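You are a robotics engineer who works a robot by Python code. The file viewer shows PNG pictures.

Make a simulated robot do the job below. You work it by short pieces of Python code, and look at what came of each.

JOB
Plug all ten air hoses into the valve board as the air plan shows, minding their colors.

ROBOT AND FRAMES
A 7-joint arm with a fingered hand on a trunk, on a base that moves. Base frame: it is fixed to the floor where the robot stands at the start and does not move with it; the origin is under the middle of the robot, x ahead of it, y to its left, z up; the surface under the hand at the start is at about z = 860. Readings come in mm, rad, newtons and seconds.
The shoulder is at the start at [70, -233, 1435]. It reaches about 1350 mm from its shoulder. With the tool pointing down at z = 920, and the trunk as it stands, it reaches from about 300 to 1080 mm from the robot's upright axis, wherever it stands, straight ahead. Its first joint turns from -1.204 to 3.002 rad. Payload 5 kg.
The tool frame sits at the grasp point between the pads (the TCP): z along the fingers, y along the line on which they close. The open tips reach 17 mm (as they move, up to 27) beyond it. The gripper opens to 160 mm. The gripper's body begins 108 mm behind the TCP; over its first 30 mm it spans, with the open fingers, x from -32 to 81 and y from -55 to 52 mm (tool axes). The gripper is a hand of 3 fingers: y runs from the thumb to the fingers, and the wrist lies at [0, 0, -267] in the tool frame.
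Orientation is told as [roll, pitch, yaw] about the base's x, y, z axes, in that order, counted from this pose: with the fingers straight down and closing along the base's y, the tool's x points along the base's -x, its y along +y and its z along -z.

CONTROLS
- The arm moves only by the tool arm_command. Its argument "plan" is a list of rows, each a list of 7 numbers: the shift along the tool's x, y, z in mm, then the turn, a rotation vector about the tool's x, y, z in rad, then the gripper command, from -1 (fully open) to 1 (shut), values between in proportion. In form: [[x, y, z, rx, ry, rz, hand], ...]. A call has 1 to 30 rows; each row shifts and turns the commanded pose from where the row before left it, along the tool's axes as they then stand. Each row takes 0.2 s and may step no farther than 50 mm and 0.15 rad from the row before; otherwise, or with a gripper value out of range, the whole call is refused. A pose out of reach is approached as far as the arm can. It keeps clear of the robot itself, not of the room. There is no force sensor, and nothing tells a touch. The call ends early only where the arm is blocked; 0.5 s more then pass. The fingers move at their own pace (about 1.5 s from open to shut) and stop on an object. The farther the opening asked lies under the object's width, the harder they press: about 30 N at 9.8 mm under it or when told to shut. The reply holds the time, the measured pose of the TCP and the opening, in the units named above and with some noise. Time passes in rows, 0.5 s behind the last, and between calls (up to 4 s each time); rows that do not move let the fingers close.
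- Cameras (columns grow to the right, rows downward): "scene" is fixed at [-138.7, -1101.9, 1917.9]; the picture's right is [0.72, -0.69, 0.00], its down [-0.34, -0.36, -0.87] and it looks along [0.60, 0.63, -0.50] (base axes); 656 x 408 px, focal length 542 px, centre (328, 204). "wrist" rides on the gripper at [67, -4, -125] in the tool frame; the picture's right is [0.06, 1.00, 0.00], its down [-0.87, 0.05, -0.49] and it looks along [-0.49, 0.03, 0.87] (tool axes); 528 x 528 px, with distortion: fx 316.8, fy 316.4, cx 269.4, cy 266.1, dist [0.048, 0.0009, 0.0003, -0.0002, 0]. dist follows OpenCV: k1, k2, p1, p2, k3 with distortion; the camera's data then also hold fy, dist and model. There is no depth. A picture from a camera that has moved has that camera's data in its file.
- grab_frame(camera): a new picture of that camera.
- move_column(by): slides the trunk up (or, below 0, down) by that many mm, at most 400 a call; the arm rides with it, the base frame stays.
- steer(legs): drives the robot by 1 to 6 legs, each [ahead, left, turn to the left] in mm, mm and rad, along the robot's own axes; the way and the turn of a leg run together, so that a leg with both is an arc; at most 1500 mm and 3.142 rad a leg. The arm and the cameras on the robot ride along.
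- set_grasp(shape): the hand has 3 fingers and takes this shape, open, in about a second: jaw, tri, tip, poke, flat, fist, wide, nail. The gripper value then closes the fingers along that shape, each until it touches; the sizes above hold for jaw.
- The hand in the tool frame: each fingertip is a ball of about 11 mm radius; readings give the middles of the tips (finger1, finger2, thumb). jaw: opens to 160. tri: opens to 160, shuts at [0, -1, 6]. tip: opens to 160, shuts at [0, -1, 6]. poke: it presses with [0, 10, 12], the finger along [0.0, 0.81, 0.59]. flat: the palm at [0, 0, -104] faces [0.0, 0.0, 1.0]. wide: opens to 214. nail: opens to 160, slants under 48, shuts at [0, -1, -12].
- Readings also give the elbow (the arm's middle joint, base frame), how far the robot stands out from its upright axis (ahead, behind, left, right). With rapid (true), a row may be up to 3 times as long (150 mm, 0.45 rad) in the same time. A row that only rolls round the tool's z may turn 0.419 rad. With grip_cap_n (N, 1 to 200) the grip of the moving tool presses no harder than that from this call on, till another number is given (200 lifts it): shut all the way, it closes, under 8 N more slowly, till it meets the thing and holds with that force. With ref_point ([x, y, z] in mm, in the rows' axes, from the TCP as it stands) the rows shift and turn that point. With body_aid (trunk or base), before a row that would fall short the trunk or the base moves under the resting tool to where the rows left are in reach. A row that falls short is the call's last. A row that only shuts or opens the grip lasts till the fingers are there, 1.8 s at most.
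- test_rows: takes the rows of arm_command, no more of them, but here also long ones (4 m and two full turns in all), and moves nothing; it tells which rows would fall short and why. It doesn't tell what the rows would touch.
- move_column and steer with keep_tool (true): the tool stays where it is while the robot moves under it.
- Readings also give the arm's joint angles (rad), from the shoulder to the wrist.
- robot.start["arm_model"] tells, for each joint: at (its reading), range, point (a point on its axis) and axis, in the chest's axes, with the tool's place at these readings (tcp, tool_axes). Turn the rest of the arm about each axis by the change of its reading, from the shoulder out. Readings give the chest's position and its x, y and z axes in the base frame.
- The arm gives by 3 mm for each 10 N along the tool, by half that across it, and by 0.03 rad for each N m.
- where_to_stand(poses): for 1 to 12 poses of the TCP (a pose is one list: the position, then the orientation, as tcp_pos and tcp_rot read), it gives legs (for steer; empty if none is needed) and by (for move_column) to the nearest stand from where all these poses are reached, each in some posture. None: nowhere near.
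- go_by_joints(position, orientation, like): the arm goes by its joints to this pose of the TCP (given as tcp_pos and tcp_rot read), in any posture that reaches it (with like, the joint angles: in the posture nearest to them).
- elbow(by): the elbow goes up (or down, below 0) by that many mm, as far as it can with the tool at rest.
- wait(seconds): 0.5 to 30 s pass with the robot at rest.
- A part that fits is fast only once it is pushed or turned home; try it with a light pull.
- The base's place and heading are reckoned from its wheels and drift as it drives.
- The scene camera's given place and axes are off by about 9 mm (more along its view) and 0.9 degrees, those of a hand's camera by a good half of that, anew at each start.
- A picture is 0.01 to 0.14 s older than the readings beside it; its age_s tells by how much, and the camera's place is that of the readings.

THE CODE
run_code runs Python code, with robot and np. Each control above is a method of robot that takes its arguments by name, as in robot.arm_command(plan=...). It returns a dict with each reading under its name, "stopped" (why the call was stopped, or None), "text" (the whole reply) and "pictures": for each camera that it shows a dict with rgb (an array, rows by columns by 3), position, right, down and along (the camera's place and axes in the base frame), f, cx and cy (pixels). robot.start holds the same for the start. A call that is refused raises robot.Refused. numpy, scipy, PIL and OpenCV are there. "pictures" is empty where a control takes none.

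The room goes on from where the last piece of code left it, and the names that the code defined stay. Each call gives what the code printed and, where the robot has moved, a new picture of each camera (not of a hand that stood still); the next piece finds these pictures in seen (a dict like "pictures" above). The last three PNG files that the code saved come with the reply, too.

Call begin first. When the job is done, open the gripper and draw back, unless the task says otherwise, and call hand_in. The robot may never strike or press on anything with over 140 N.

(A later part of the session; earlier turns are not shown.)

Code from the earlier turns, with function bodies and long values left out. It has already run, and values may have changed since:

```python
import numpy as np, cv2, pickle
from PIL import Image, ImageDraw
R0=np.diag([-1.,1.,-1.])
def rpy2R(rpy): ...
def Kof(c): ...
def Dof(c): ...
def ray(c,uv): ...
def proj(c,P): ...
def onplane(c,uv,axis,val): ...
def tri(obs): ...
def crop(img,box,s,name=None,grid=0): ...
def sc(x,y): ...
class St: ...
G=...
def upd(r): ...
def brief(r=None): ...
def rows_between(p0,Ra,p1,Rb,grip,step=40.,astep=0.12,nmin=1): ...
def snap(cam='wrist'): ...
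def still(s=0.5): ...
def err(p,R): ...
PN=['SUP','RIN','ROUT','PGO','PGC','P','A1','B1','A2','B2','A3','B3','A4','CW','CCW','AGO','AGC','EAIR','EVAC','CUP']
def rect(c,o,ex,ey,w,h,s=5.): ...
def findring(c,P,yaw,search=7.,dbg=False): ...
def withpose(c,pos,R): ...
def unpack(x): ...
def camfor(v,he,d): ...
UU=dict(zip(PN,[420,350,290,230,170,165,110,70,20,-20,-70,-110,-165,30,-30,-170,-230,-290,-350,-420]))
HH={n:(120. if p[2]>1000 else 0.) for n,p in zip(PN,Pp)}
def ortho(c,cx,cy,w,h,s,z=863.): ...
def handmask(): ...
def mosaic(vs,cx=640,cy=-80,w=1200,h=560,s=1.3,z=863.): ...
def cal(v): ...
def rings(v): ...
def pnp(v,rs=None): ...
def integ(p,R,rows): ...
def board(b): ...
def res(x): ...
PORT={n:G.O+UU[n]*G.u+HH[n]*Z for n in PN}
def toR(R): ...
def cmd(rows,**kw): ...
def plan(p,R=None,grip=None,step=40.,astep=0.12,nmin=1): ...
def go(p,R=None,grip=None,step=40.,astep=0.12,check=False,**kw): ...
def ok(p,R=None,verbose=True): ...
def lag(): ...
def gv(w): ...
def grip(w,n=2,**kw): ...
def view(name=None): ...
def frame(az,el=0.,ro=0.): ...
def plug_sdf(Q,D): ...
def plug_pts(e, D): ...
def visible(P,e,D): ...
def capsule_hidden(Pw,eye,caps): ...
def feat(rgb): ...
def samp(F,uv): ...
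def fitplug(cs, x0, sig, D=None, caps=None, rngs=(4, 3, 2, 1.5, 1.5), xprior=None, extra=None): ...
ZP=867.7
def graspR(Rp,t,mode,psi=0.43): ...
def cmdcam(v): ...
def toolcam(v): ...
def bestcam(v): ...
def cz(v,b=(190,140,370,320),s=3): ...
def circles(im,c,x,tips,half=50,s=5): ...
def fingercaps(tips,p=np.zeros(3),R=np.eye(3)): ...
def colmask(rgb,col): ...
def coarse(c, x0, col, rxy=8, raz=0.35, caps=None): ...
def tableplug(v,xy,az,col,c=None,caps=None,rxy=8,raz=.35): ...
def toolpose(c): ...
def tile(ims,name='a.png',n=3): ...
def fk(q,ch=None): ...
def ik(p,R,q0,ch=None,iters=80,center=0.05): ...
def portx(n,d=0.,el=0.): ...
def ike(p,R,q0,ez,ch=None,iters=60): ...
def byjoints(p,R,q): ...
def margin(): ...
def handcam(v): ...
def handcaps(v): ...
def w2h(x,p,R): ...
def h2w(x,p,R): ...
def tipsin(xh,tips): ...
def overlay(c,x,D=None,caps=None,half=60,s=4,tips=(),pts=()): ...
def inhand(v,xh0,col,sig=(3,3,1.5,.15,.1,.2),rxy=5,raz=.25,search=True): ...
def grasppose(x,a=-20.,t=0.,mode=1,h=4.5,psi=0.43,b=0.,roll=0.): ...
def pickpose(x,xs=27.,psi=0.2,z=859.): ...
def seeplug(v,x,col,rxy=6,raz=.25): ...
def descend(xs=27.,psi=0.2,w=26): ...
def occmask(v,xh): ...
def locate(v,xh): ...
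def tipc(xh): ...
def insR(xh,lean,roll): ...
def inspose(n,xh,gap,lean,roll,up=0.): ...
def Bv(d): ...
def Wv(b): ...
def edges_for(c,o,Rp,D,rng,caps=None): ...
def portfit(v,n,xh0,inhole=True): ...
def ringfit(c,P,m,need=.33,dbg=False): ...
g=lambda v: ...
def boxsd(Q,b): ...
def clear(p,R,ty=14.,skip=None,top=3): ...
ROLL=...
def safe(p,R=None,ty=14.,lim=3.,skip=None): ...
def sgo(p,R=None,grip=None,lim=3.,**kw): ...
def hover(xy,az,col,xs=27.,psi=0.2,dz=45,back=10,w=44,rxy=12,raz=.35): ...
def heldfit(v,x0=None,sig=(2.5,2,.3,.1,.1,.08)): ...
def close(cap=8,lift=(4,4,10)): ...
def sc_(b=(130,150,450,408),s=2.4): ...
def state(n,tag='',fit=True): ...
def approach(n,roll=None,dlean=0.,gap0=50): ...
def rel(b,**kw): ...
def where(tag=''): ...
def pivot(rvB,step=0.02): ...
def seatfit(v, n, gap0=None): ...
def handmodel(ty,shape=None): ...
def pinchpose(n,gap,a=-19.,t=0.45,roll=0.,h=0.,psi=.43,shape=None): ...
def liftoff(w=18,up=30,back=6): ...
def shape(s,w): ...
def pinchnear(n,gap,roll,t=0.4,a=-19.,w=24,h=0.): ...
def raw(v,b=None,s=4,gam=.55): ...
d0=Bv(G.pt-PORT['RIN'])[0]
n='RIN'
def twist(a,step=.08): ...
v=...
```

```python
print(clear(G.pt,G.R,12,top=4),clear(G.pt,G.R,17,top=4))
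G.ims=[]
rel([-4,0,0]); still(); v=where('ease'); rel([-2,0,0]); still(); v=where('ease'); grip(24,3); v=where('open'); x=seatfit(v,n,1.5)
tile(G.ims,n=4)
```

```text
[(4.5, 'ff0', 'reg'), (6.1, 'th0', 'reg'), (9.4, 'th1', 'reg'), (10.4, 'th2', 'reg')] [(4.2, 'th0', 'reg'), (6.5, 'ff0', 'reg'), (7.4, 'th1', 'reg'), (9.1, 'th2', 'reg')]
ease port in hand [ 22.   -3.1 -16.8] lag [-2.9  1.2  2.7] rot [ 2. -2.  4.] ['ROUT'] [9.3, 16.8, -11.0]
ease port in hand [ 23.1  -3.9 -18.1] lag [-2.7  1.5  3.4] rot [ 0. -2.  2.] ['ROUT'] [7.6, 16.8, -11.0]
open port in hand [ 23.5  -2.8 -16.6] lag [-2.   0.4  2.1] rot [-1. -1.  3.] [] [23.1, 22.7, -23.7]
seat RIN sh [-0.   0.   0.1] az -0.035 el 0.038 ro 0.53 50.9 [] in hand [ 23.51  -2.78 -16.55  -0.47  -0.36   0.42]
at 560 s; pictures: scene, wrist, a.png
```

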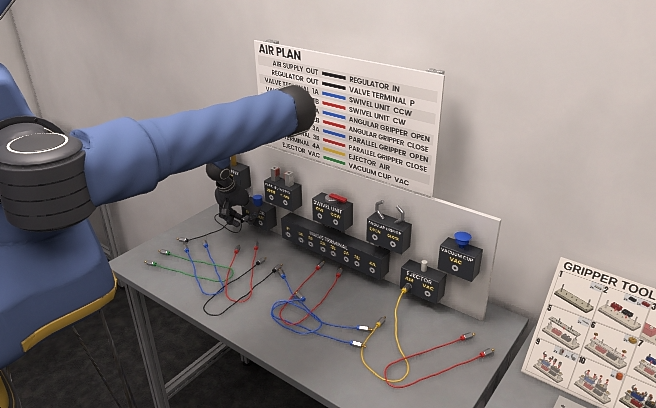

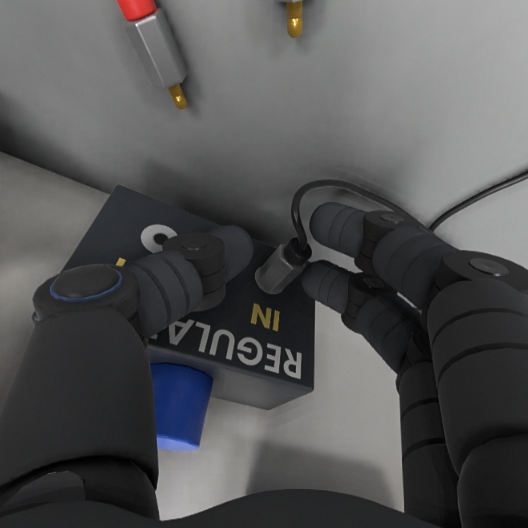

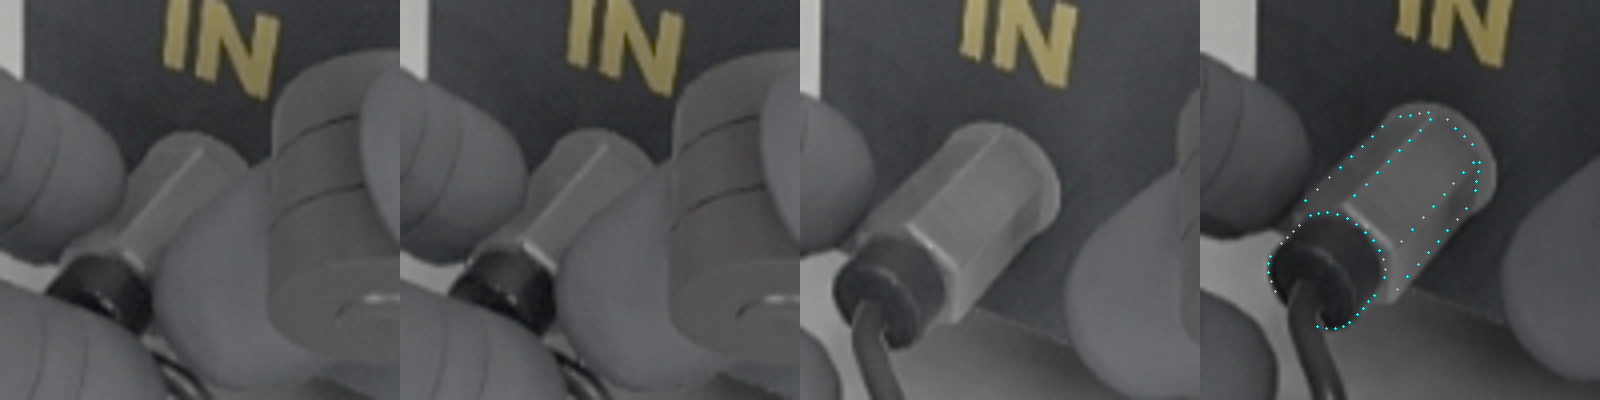

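```python
lib28 = r'''
def inspect(n,poses=(([-75,0,50],[0.1,0.15,0.15]),([-85,20,50],[0.1,0.0,-0.45])),w=110,ro=None):
    VS=[]
    if abs(G.grip-gv(w))>.01: grip(w,1,grip_cap_n=200)
    for b,rp in poses:
        sgo(PORT[n]+Wv(b),rp); still(); v=view(); c,rs=locate(v,None)
        # pin the camera to this port's own ring, which is partly hidden
        m=occmask(v,w2h(portx(n),*toolpose(c))); f=ringfit(c,PORT[n],m,need=.2)
        c['wall']=(PORT[n]+.7*G.n,G.n); c['nopin']=True; c['gain']=1.5; VS.append(c)
    def ex(y):
        A=frame(*y[3:])[:,0]; q=y[:3]+A*((PORT[n]-y[:3])@G.n)/(A@G.n); return Bv(q-PORT[n])[1:]/0.25
    best=None
    for g in (0,2,4):
        for r_ in ((0.2,.55,.9) if ro is None else (ro,)):
            x0=portx(n,g); x0[5]=r_; x,info=fitplug(VS,x0,(2,1,1,.03,.03,.2),rngs=(3,2,1.5),extra=ex)
            if best is None or info['score']>best[1]['score']: best=(x,info)
    x,info=best; print('inspect',n,'sh',Bv(x[:3]-PORT[n]).round(2),'az %.3f el %.3f ro %.2f'%(x[3]-G.yaw,x[4],x[5]),info['score'])
    G.ims=[]
    for c in VS:
        uv=proj(c,PORT[n]-10*G.n); b=(int(uv[0])-33,int(uv[1])-33,int(uv[0])+33,int(uv[1])+33); G.ims.append(raw(c,b,6))
    return x
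'''
open('lib28.py','w').write(lib28); exec(lib28)
G.done['RIN']='black'
go(G.pc+Wv([-8,0,35]),step=8); sgo(G.pc+Wv([-40,0,20]))
x=inspect('RIN'); tile(G.ims)
```

```text
inspect RIN sh [-0.23  0.07 -0.11] az -0.038 el 0.014 ro 0.50 127.1
at 568 s; pictures: scene, wrist, a.png
```

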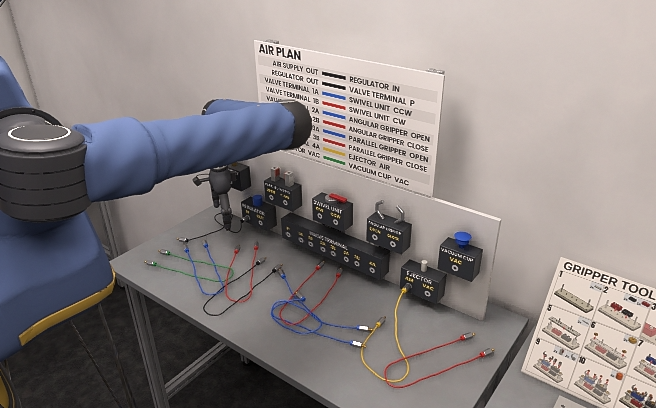

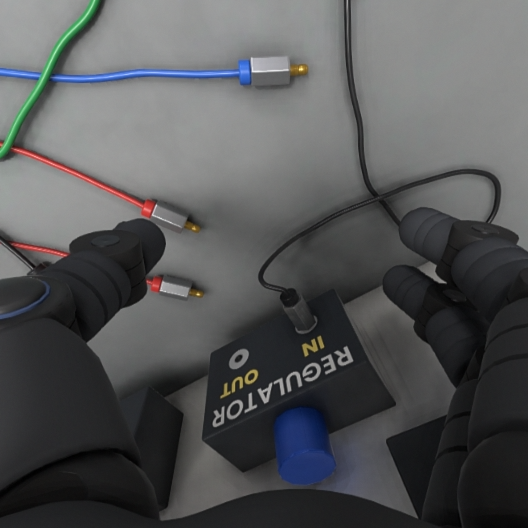

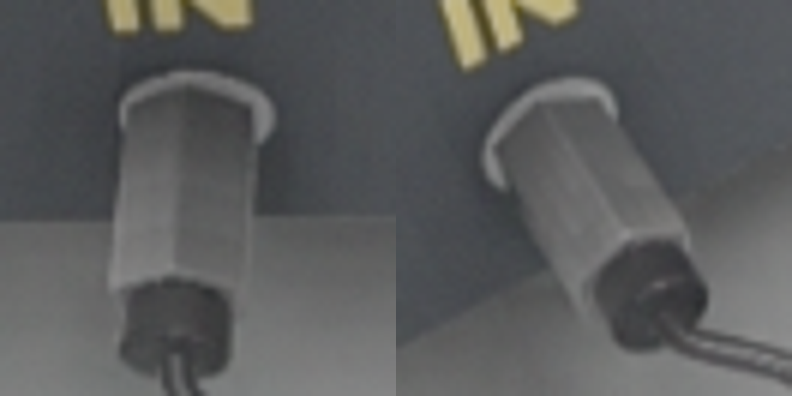

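```python
lib29 = r'''
def survey(ys,z=1075,pitch=0.25,name='a.png',**kw):
    vs=[]
    if G.r['shape']!='nail': 
        sgo(np.r_[G.pc[:2]-G.n[:2]*max(0,Bv(G.pc-G.O)[0]+150),max(G.pc[2],1000)]); shape('nail',160)
    elif G.grip>-1: grip(160,1,grip_cap_n=200)
    for y in ys:
        x=625-0.15*y
        sgo([x,y,z],[0.15 if y>150 else 0,pitch,0.15]); still(); vs.append(view())
    G.sv=vs; mosaic(vs,**kw).save(name); return vs
def mosaic(vs,cx=650,cy=-80,w=1200,h=560,s=1.3,z=866.):
    best=None
    for v in vs:
        c=cal(v); im=ortho(c,cx,cy,w,h,s,z)
        yy,xx=np.mgrid[:528,:528]; wt=(handmask()*(400-np.hypot(xx-264,yy-230))).astype(np.float32)
        c2=dict(c); c2['rgb']=wt; W=ortho(c2,cx,cy,w,h,s,z)
        if best is None: best=W; out=im*(W>1)[...,None]
        else:
            k=W>best; out[k]=im[k]; best=np.maximum(best,W)
    im=Image.fromarray(out.astype(np.uint8)); d=ImageDraw.Draw(im); st=100 if s<2 else 50
    for y in range(-700,600,st):
        X=(cy+w/2-y)*s; d.line([X,0,X,10],fill=(255,255,0)); d.text((X+2,10),str(y),fill=(255,255,0))
        for x in range(300,1000,st):
            Y=(cx+h/2-x)*s; d.line([X-2,Y,X+2,Y],fill=(255,255,0)); d.line([X,Y-2,X,Y+2],fill=(255,255,0))
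    for x in range(300,1000,st):
        Y=(cx+h/2-x)*s; d.line([0,Y,10,Y],fill=(255,255,0)); d.text((12,Y-5),str(x),fill=(255,255,0))
    return im
'''
open('lib29.py','w').write(lib29); exec(lib29)
vs=survey([340,170,0,-170,-350,-520]); print(margin())
```

```text
q[ 1.9   0.89 -2.33  1.61 -1.29  0.3   0.48] m=0.17(j5) elbow [ 429. -654. 1627.]
at 583 s; pictures: scene, wrist, a.png
```

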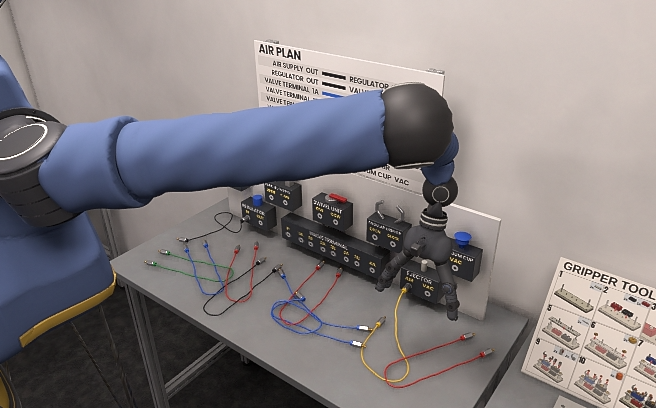

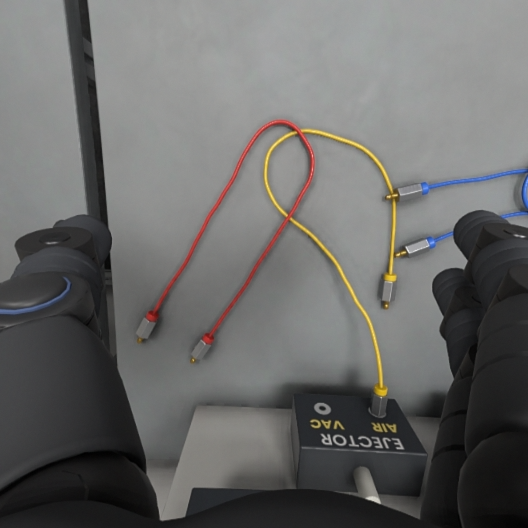

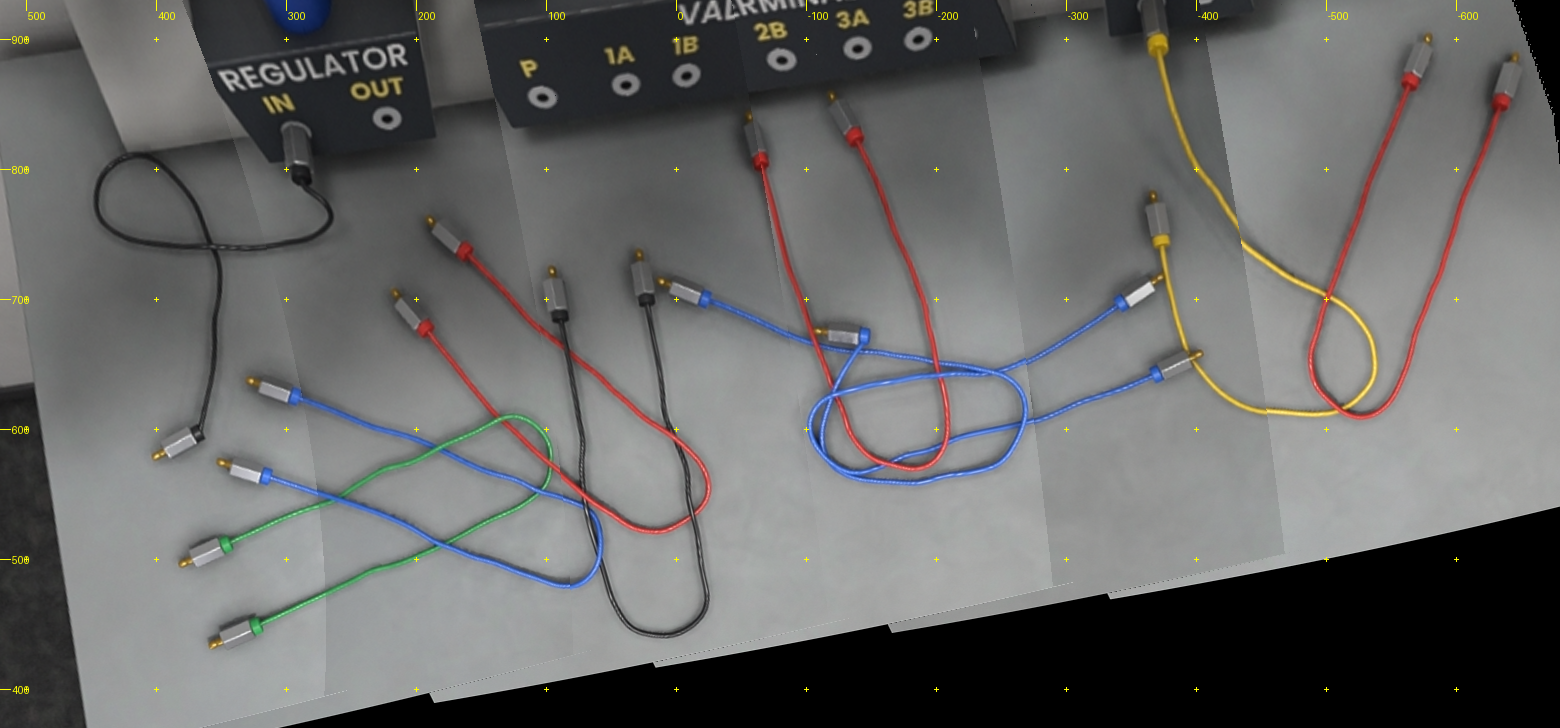

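```python
a=ortho(cal(vs[3]),630,-180,230,170,6.5,864); Image.fromarray(a).save('a.png')
```

```text
at 583 s; pictures: a.png
```

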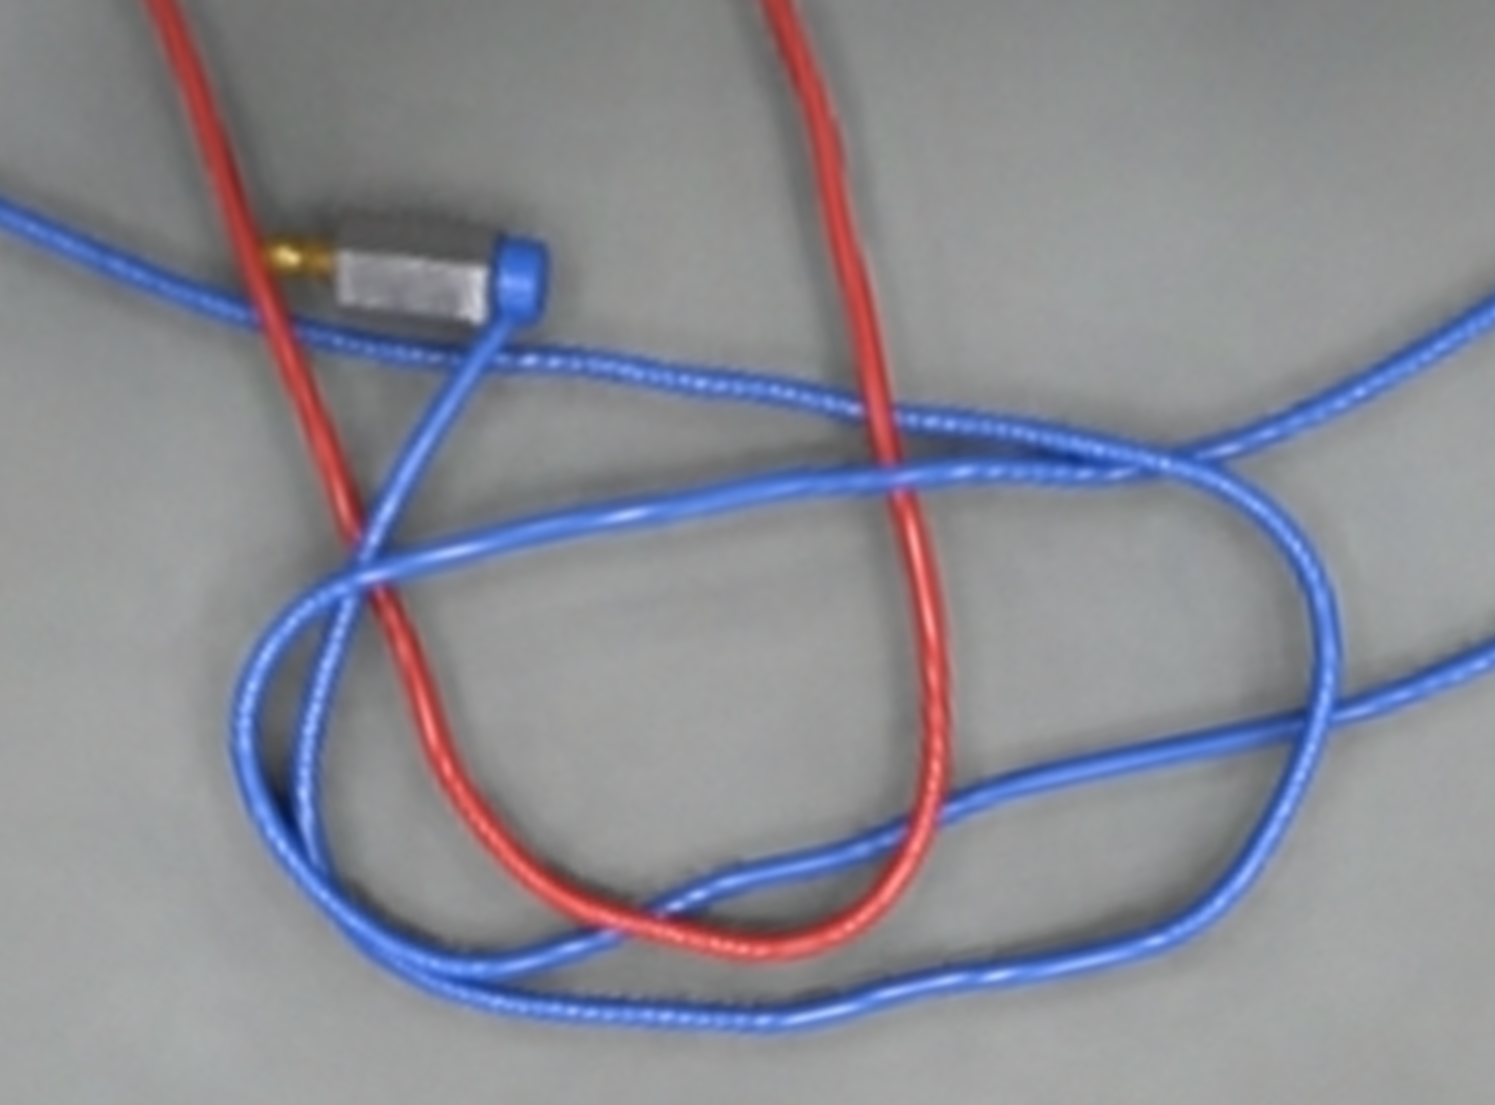

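```python
grip(44,1); sgo([650,-100,1060],[0,0,0.6]); sgo([600,300,1020],[0,0,1.6])
hover((583,392),2.0,'black'); tile(G.ims)
```

```text
hover [582.488 393.477   2.082] 75.9 1.91 q[ 1.47 -0.32 -2.06  1.31 -1.1   0.02 -0.53] m=0.08(j2) elbow [ 587.  -21. 1460.] []
at 596 s; pictures: scene, wrist, a.png
```

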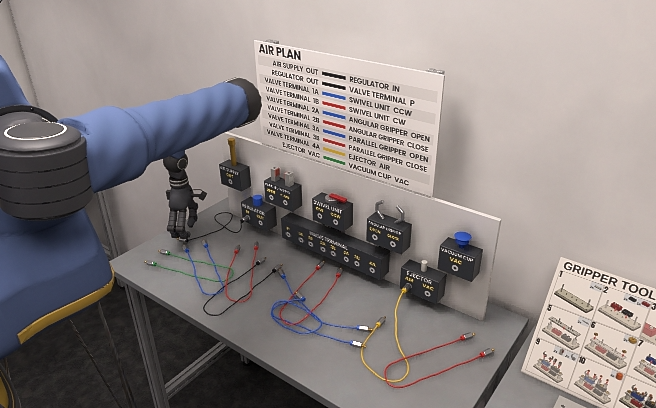

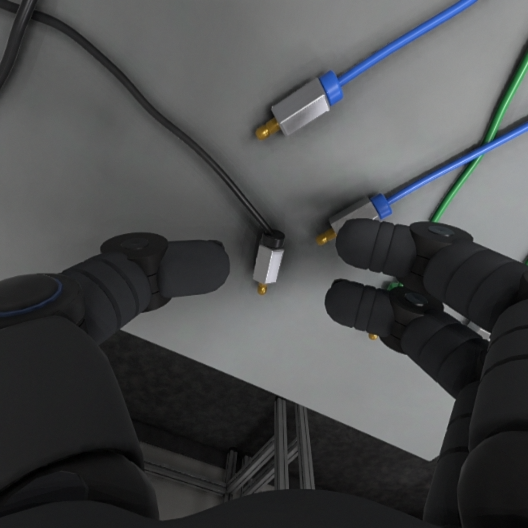

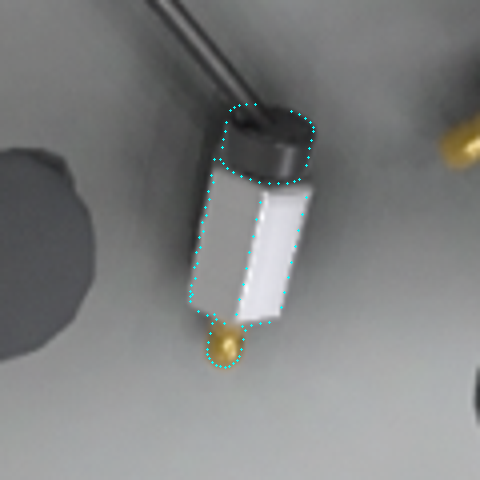

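```python
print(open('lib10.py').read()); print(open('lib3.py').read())
print({k:(UU[k],HH[k],PORT[k].round(0).tolist()) for k in PN}); print(ROLL); print(G.done); print(G.x,G.pc,margin())
Image.fromarray(seen['wrist']['rgb']).resize((900,900)).save('a.png') if 'wrist' in seen else None
Image.fromarray(seen['scene']['rgb']).resize((1312,816)).save('b.png')
```

```text
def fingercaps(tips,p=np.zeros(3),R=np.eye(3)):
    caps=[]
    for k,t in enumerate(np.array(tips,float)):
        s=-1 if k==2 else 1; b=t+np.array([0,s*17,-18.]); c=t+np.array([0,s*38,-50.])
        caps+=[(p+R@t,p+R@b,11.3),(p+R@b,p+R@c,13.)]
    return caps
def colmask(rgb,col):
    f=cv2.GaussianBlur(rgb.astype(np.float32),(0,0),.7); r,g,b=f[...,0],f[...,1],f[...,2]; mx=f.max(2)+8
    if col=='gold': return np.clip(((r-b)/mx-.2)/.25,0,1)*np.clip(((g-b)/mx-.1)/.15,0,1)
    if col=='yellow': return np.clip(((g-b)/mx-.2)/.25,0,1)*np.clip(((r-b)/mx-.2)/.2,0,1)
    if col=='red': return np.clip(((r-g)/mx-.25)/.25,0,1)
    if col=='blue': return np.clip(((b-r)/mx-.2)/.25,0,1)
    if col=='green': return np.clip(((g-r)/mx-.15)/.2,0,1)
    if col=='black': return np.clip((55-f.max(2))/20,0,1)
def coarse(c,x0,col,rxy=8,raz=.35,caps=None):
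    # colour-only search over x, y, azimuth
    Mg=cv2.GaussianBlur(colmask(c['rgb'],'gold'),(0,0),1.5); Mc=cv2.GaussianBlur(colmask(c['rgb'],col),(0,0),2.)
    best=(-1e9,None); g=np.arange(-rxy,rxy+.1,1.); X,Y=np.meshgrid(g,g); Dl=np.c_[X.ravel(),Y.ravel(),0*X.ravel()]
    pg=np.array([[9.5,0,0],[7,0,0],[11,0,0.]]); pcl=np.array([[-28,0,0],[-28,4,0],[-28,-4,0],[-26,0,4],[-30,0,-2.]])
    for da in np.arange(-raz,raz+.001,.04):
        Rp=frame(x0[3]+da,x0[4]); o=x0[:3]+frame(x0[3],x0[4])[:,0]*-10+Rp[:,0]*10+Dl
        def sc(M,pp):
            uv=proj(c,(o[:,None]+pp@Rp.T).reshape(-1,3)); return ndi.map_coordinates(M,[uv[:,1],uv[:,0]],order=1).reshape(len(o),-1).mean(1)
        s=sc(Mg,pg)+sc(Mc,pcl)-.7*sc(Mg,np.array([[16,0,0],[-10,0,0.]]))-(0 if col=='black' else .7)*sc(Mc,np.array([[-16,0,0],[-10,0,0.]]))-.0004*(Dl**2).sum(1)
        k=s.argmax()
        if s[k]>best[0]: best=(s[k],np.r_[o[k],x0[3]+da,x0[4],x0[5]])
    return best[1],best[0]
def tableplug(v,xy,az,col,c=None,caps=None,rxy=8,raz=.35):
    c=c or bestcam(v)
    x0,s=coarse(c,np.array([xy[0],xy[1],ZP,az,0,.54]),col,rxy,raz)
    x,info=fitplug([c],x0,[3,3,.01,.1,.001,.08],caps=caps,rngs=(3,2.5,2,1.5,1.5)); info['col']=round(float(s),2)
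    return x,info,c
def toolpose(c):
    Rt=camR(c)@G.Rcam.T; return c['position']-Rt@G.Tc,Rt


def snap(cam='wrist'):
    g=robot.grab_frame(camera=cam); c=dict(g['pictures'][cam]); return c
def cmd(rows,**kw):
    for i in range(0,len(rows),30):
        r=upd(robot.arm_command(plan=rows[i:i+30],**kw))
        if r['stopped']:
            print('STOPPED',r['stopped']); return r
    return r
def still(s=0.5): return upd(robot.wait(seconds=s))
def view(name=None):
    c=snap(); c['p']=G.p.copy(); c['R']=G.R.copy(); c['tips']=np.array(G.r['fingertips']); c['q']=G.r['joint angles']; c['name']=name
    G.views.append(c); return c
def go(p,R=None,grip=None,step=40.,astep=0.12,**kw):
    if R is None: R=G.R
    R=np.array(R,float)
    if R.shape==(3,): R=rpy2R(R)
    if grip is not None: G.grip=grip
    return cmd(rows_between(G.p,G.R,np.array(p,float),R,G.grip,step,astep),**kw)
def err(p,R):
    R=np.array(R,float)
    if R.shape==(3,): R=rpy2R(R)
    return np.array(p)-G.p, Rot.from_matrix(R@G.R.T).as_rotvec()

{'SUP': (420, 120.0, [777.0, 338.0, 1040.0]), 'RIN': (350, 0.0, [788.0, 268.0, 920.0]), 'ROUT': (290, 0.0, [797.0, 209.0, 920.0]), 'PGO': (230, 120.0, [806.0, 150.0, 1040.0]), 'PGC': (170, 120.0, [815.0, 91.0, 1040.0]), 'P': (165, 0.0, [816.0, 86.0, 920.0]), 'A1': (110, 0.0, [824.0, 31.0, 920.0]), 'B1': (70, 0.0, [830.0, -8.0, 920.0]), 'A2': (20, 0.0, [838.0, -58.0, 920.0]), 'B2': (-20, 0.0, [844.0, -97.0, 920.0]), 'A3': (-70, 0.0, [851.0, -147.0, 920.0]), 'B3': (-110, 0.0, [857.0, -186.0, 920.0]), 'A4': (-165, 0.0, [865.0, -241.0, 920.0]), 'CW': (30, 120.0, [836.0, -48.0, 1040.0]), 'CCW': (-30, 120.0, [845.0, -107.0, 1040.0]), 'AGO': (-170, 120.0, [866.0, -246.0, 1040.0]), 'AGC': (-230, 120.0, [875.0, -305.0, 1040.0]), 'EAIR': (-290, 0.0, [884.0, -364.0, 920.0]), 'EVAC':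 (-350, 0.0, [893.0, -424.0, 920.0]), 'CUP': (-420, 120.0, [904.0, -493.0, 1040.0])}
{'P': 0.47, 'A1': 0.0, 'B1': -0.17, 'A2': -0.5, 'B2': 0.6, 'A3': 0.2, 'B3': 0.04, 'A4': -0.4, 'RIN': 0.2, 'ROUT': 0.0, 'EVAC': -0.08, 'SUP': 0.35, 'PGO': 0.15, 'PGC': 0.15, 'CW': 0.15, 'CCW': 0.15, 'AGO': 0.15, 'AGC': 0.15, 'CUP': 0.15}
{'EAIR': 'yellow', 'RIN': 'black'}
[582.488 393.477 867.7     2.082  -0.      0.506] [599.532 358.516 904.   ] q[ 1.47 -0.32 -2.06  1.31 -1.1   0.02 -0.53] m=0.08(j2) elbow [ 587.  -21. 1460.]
at 596 s; pictures: a.png, b.png
```

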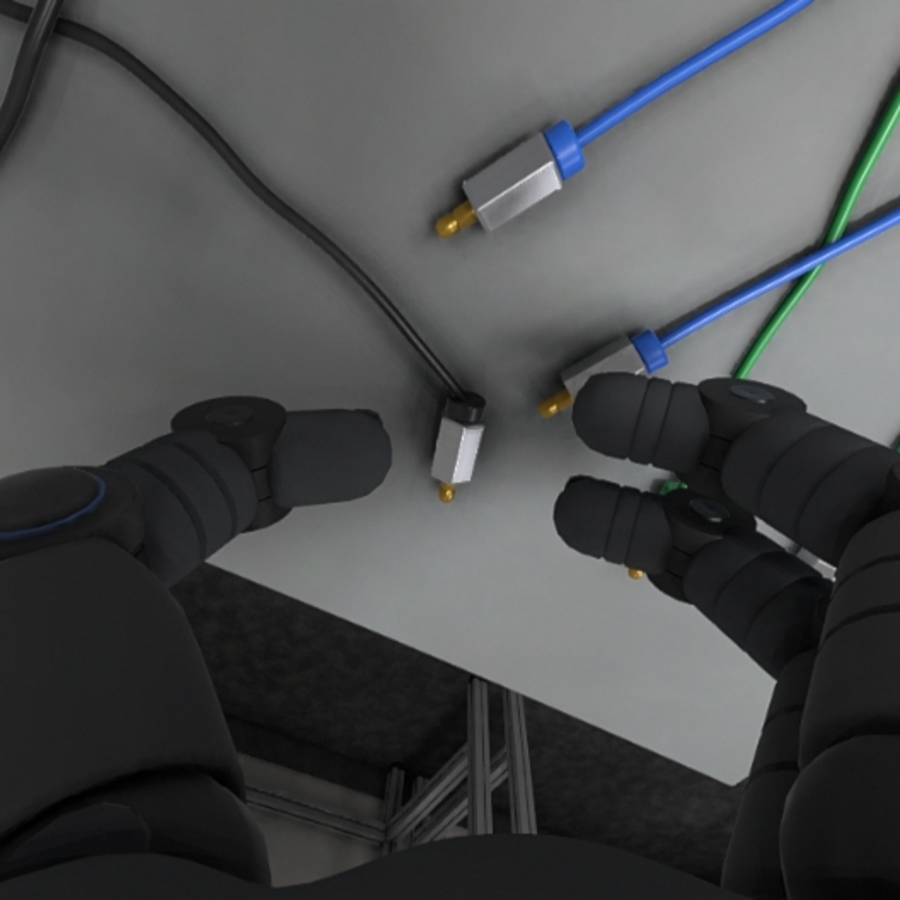

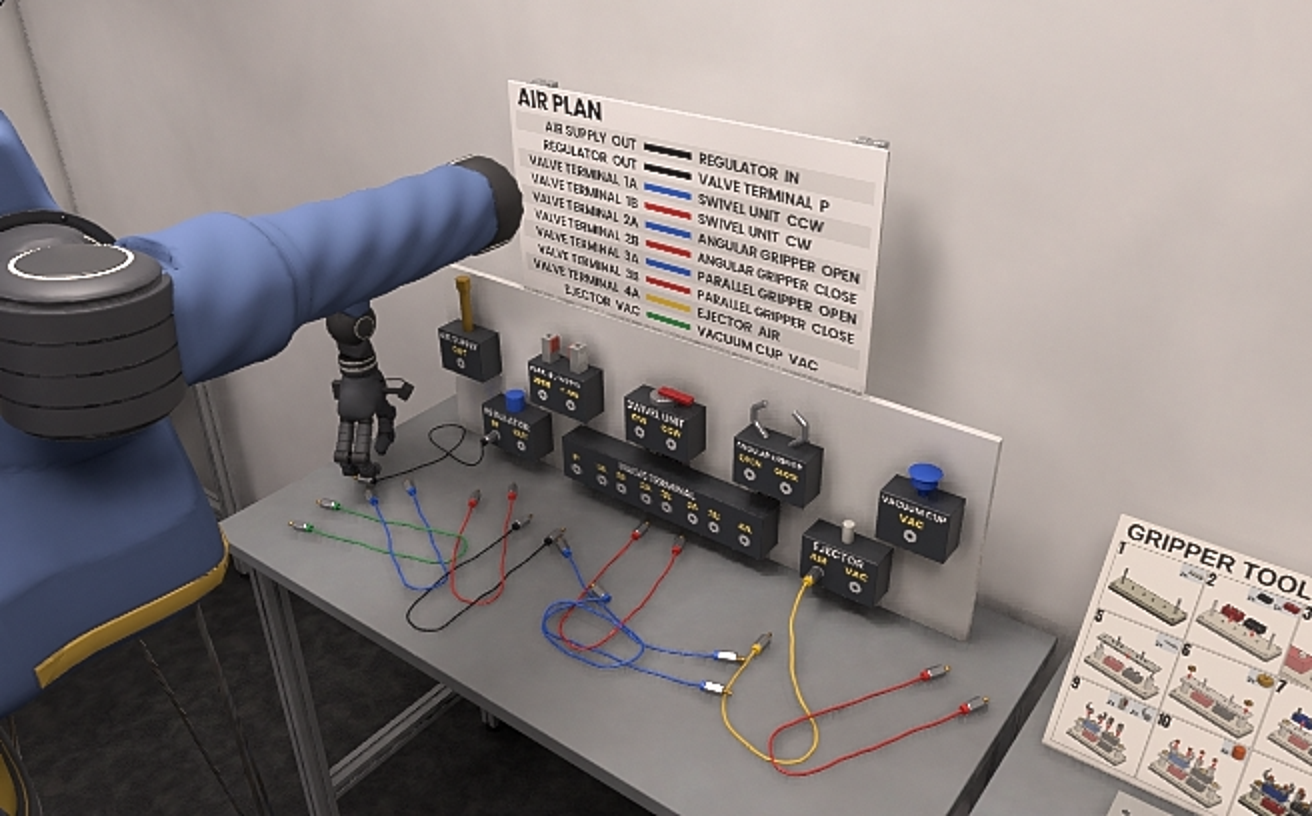

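```python
p,R=pickpose(G.x); fw=(R@R0)[:,0]
go(p+30*fw+[0,0,35],R,grip=gv(26),step=20,check=True); grip(26)
go(p+30*fw+[0,0,4],R,step=8); still(); v1=view()
go(p-4*fw+[0,0,4],R,step=5); still(); v2=view()
go(p+[0,0,12],R,step=8); still(); v3=view()
x,info,c=seeplug(v3,G.x,'black',8,.3); print(x,info,margin())
tile([np.array(crop(v['rgb'],(150,170,400,420),2)) for v in (v1,v2,v3)],'a.png',3)
```

```text
[583.223 393.624 867.7     2.084  -0.      0.511] {'score': 76.2, 'n': 90, 'med': 0.21, 'sd': array([0.087, 0.098, 0.01 , 0.005, 0.001, 0.028]), 'col': 1.97} q[ 1.37 -0.33 -2.01  1.23 -1.16 -0.06 -0.69] m=0.07(j2) elbow [ 576.  -19. 1408.]
at 603 s; pictures: scene, wrist, a.png
```

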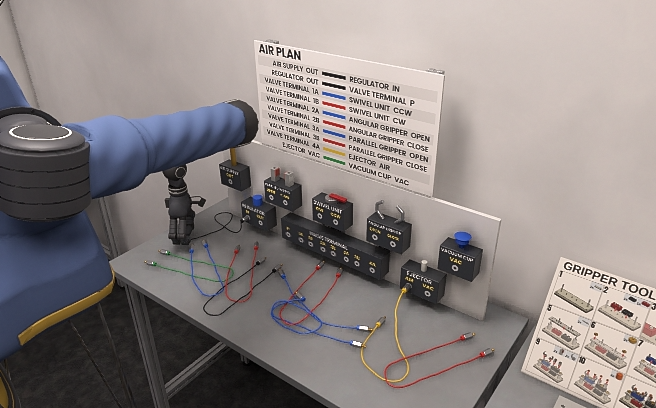

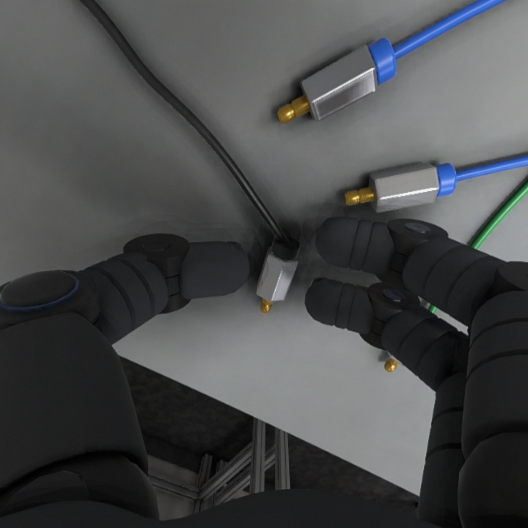

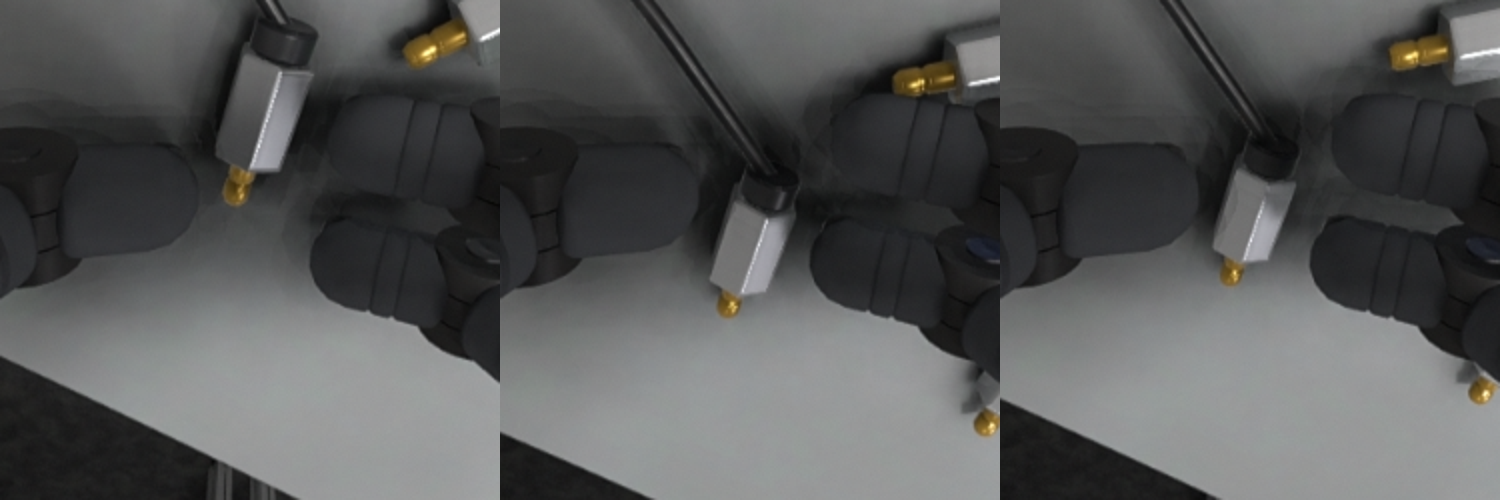

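```python
G.x=x; G.ims=[]
descend(); close()
Image.fromarray(np.hstack([np.array(Image.fromarray(i).resize((480,480))) for i in G.ims])).save('a.png')
```

```text
low [ 0.5 -2.5  0. ] z 869.3 869.6 75.6
 low [-0.1  0.5  0. ] z 869.7 869.8 76.3
 down 858.6 856.6 [27.11  -4.306  9.245 -0.2    0.001  0.498] 73.7
 shut 5.1 [[15.0, 7.2, -14.2], [-14.9, 14.2, -12.3], [0.2, -16.3, -14.1]]
 held 2.9 [[15.1, 6.2, -13.4], [-14.9, 13.3, -12.3], [0.2, -16.3, -14.1]] [27.516  0.195  4.598 -0.001 -0.08   0.526] 31.3
at 613 s; pictures: scene, wrist, a.png
```

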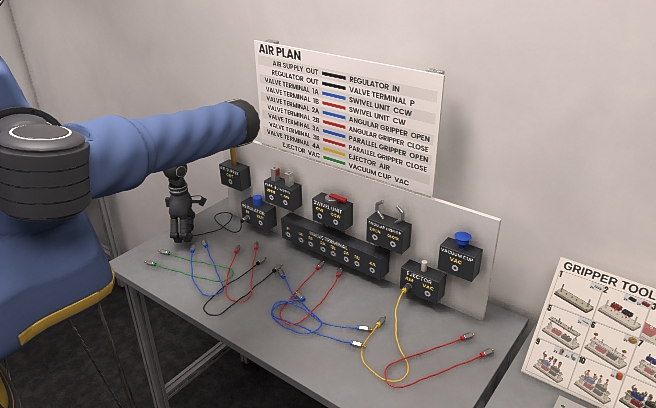

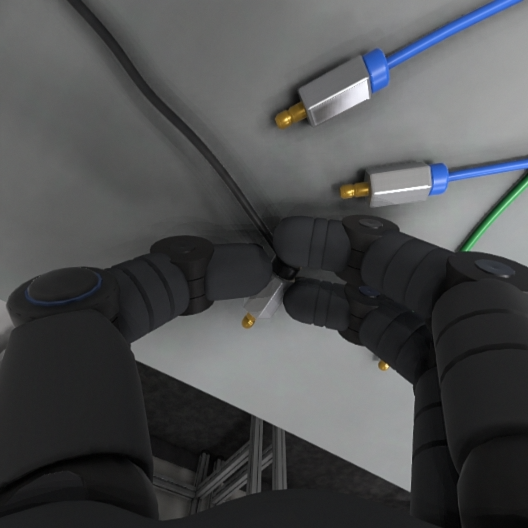

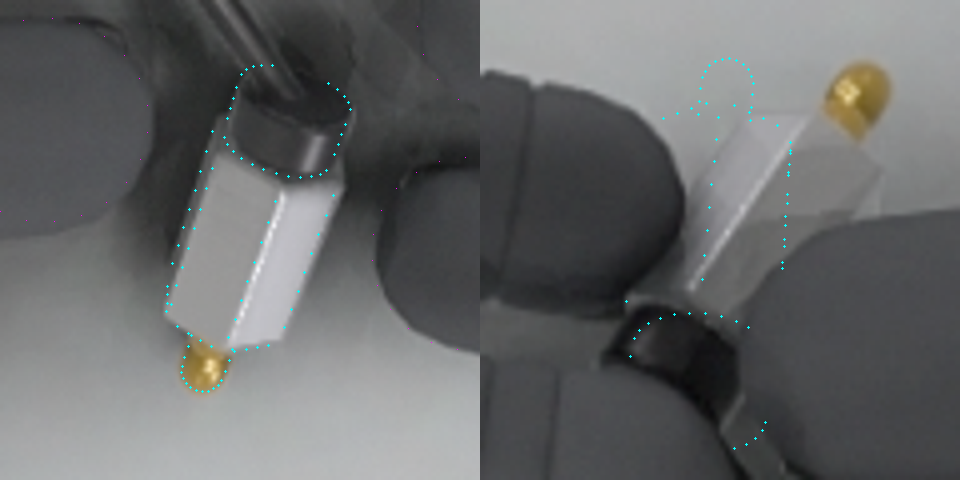

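```python
v=G.views[-1]; hc=handcam(v); hc['gain']=1.5; res=[]
for az in (-.4,-.55,-.7):
  for xx in (22,26):
    for yy in (-8,-12):
        x,info=fitplug([hc],[xx,yy,4.6,az,-.06,.53],(3,3,.5,.15,.1,.2),caps=handcaps(v),rngs=(5,3,2.5,2,1.5)); res.append((info['score'],x))
res.sort(key=lambda a:-a[0])
for s,x in res[:5]: print(s,x.round(2))
x=res[0][1]; print(tipsin(x,v['tips']).round(1))
Image.fromarray(np.ascontiguousarray(np.rot90(overlay(hc,x,caps=handcaps(v),half=55,s=7),2))).save('a.png')
```

```text
54.3 [27.64 -9.33  4.66 -0.47  0.05  0.51]
54.3 [27.65 -9.33  4.65 -0.47  0.05  0.51]
53.5 [27.57 -9.59  4.63 -0.43  0.05  0.92]
47.2 [28.65 -7.69  4.69 -0.68  0.05  0.92]
38.3 [ 24.87 -12.98   4.68  -0.61   0.02   0.9 ]
[[-44.6  -5.3  11.2]
 [-21.1  14.5   8.8]
 [-21.2 -18.7  10.6]]
at 613 s; pictures: a.png
```

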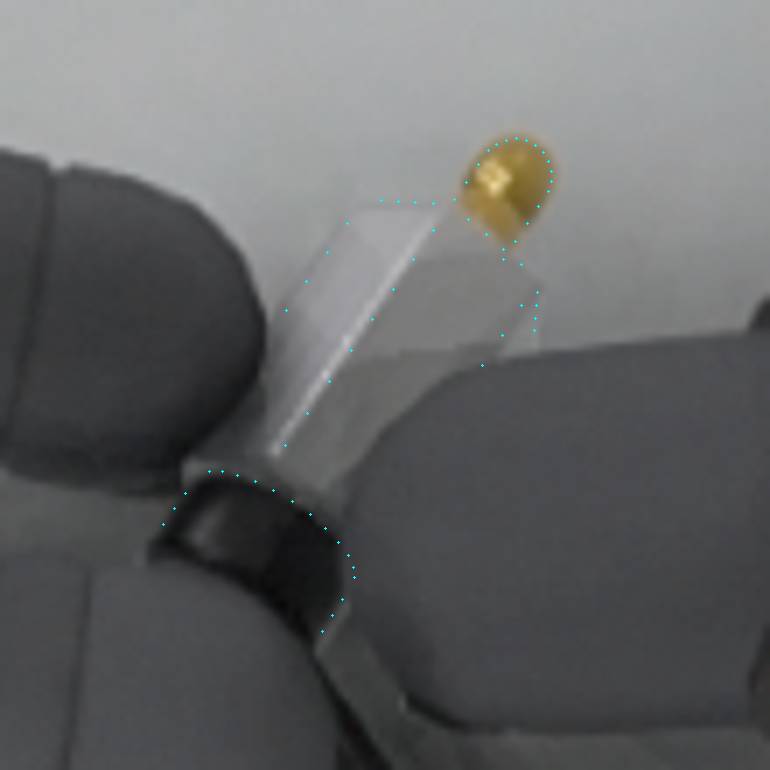

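```python
G.xh=x.copy()
sgo(G.pc+[0,0,50],step=10)
for ro in (.35,.45,.55,-.2,-.3):
    p,R=inspose('SUP',G.xh,-12.2,-G.xh[4],ro); print(ro,clear(p,R),ik(p,R,G.r['joint angles'])[1:3])
p,R=inspose('SUP',G.xh,110,-G.xh[4],0.1); p[2]=990
sgo(p,R,step=12,astep=.1); still(); v=view(); xh,info,im1=heldfit(v,G.xh); print(xh,info['score'],G.r['fingertips'],margin())
grip(0,5,grip_cap_n=25); still(2); v=view(); xh2,info,im2=heldfit(v,xh); print(xh2,info['score'],G.r['fingertips'])
tile([im1,im2],'a.png',2)
```

```text
0.35 [(-7.7, 'th1', 'sup'), (-1.5, 'th0', 'sup'), (5.6, 'th2', 'sup')] (0.001702672538046385, 0.37148644103844486)
0.45 [(-7.1, 'th1', 'sup'), (-1.5, 'th0', 'sup'), (8.9, 'th2', 'sup')] (0.0011943127245867585, 0.4298387531325582)
0.55 [(-6.8, 'th1', 'sup'), (-1.5, 'th0', 'sup'), (10.4, 'th2', 'sup')] (0.0008732212960611014, 0.48117345756406926)
-0.2 [(-15.1, 'th1', 'sup'), (-11.2, 'palm', 'lever'), (-9.5, 'th2', 'sup')] (54.744330333409565, 0.0)
-0.3 [(-13.9, 'th1', 'sup'), (-11.2, 'palm', 'lever'), (-4.8, 'th2', 'sup')] (149.5183356251513, 0.0)
[27.808 -9.44   4.613 -0.458  0.021  0.519] 47.0 [[14.7, 5.1, -14.0], [-14.9, 13.3, -12.3], [0.2, -16.3, -14.1]] q[ 1.43 -0.11 -1.77  1.45 -1.28 -0.05  0.93] m=0.19(j5) elbow [ 618. -134. 1445.]
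[26.427 -7.822  4.569 -0.437 -0.001  0.518] 41.1 [[14.7, -0.6, -15.8], [-15.2, 13.0, -10.1], [0.0, -13.4, -11.3]]
at 622 s; pictures: scene, wrist, a.png
```

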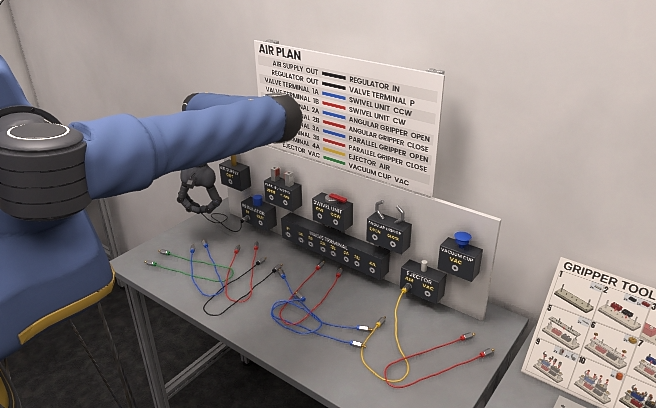

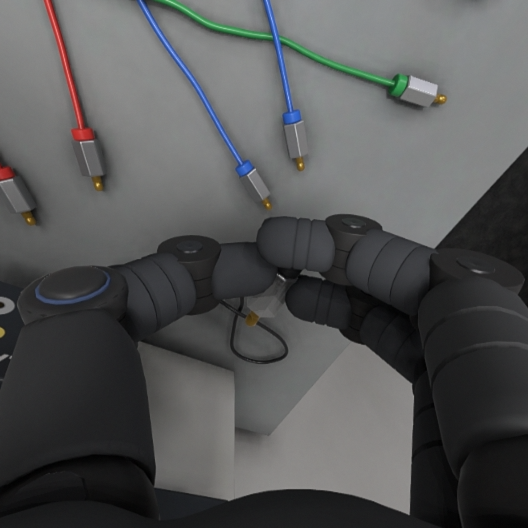

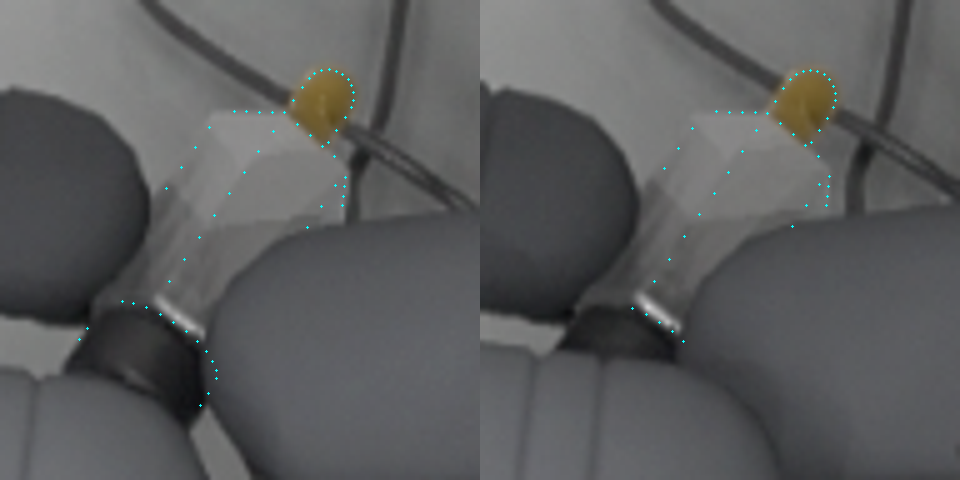

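```python
G.xh=xh2.copy(); grip(0,2,grip_cap_n=8)
def putpose(xy,az,dz=0.,xh=None):
    xh=G.xh if xh is None else xh; R=rpy2R([0,0,az-xh[3]]); p=np.r_[xy,0]-(R@R0)@np.r_[xh[:2],0]; p[2]=862.8+dz; return p,R
p,R=putpose([610,405],1.5,60); sgo(p,R,step=12,astep=.08)
p,R=putpose([600,415],1.6,12); sgo(p,R,step=8,astep=.08); still(); print(margin())
```

```text
q[ 1.39 -0.37 -2.04  1.18 -1.13 -0.01 -0.45] m=0.03(j2) elbow [ 570.    0. 1420.]
at 630 s; pictures: scene, wrist
```

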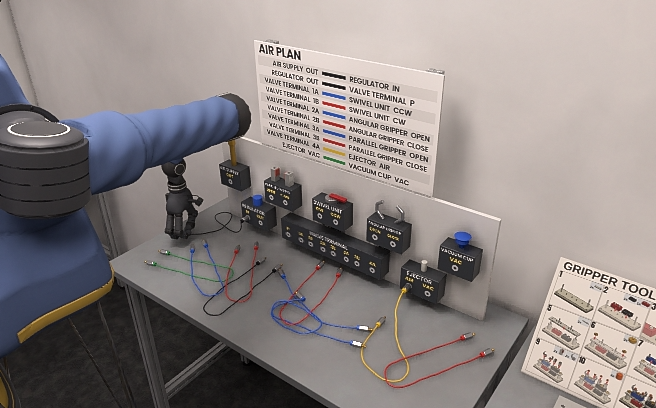

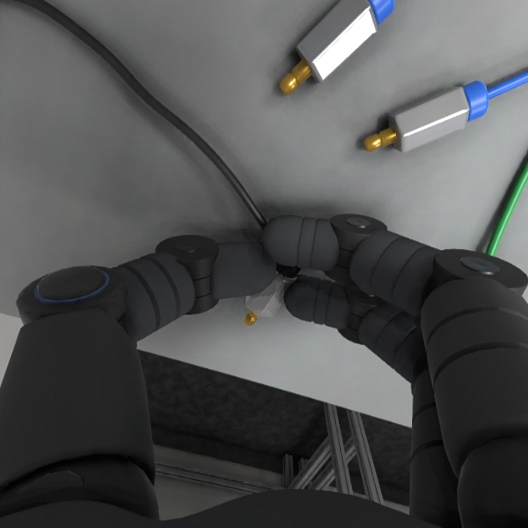

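```python
p,R=putpose([570,400],2.55,10); sgo(p,R,step=6,astep=.08); still(); print(margin()); v1=view()
p,R=putpose([566,402],2.55,-3); go(p,R,step=3); still(); 
grip(30,4); go(G.pc+[0,0,25],step=8); still(); v2=view()
x,info,c=seeplug(v2,np.array([566,402,ZP,2.55,0,.54]),'black',10,.4); print(x,info['score'],margin())
tile([np.array(crop(v['rgb'],(130,100,430,400),2)) for v in (v1,v2)],'a.png',2)
```

```text
q[ 1.36 -0.36 -2.    1.18 -1.17 -0.06 -1.41] m=0.04(j2) elbow [ 570.    0. 1402.]
[576.334 394.967 867.7     2.308   0.      0.516] 26.5 q[ 1.37 -0.36 -1.99  1.2  -1.18 -0.06 -1.4 ] m=0.04(j2) elbow [ 567.   -2. 1411.]
at 639 s; pictures: scene, wrist, a.png
```

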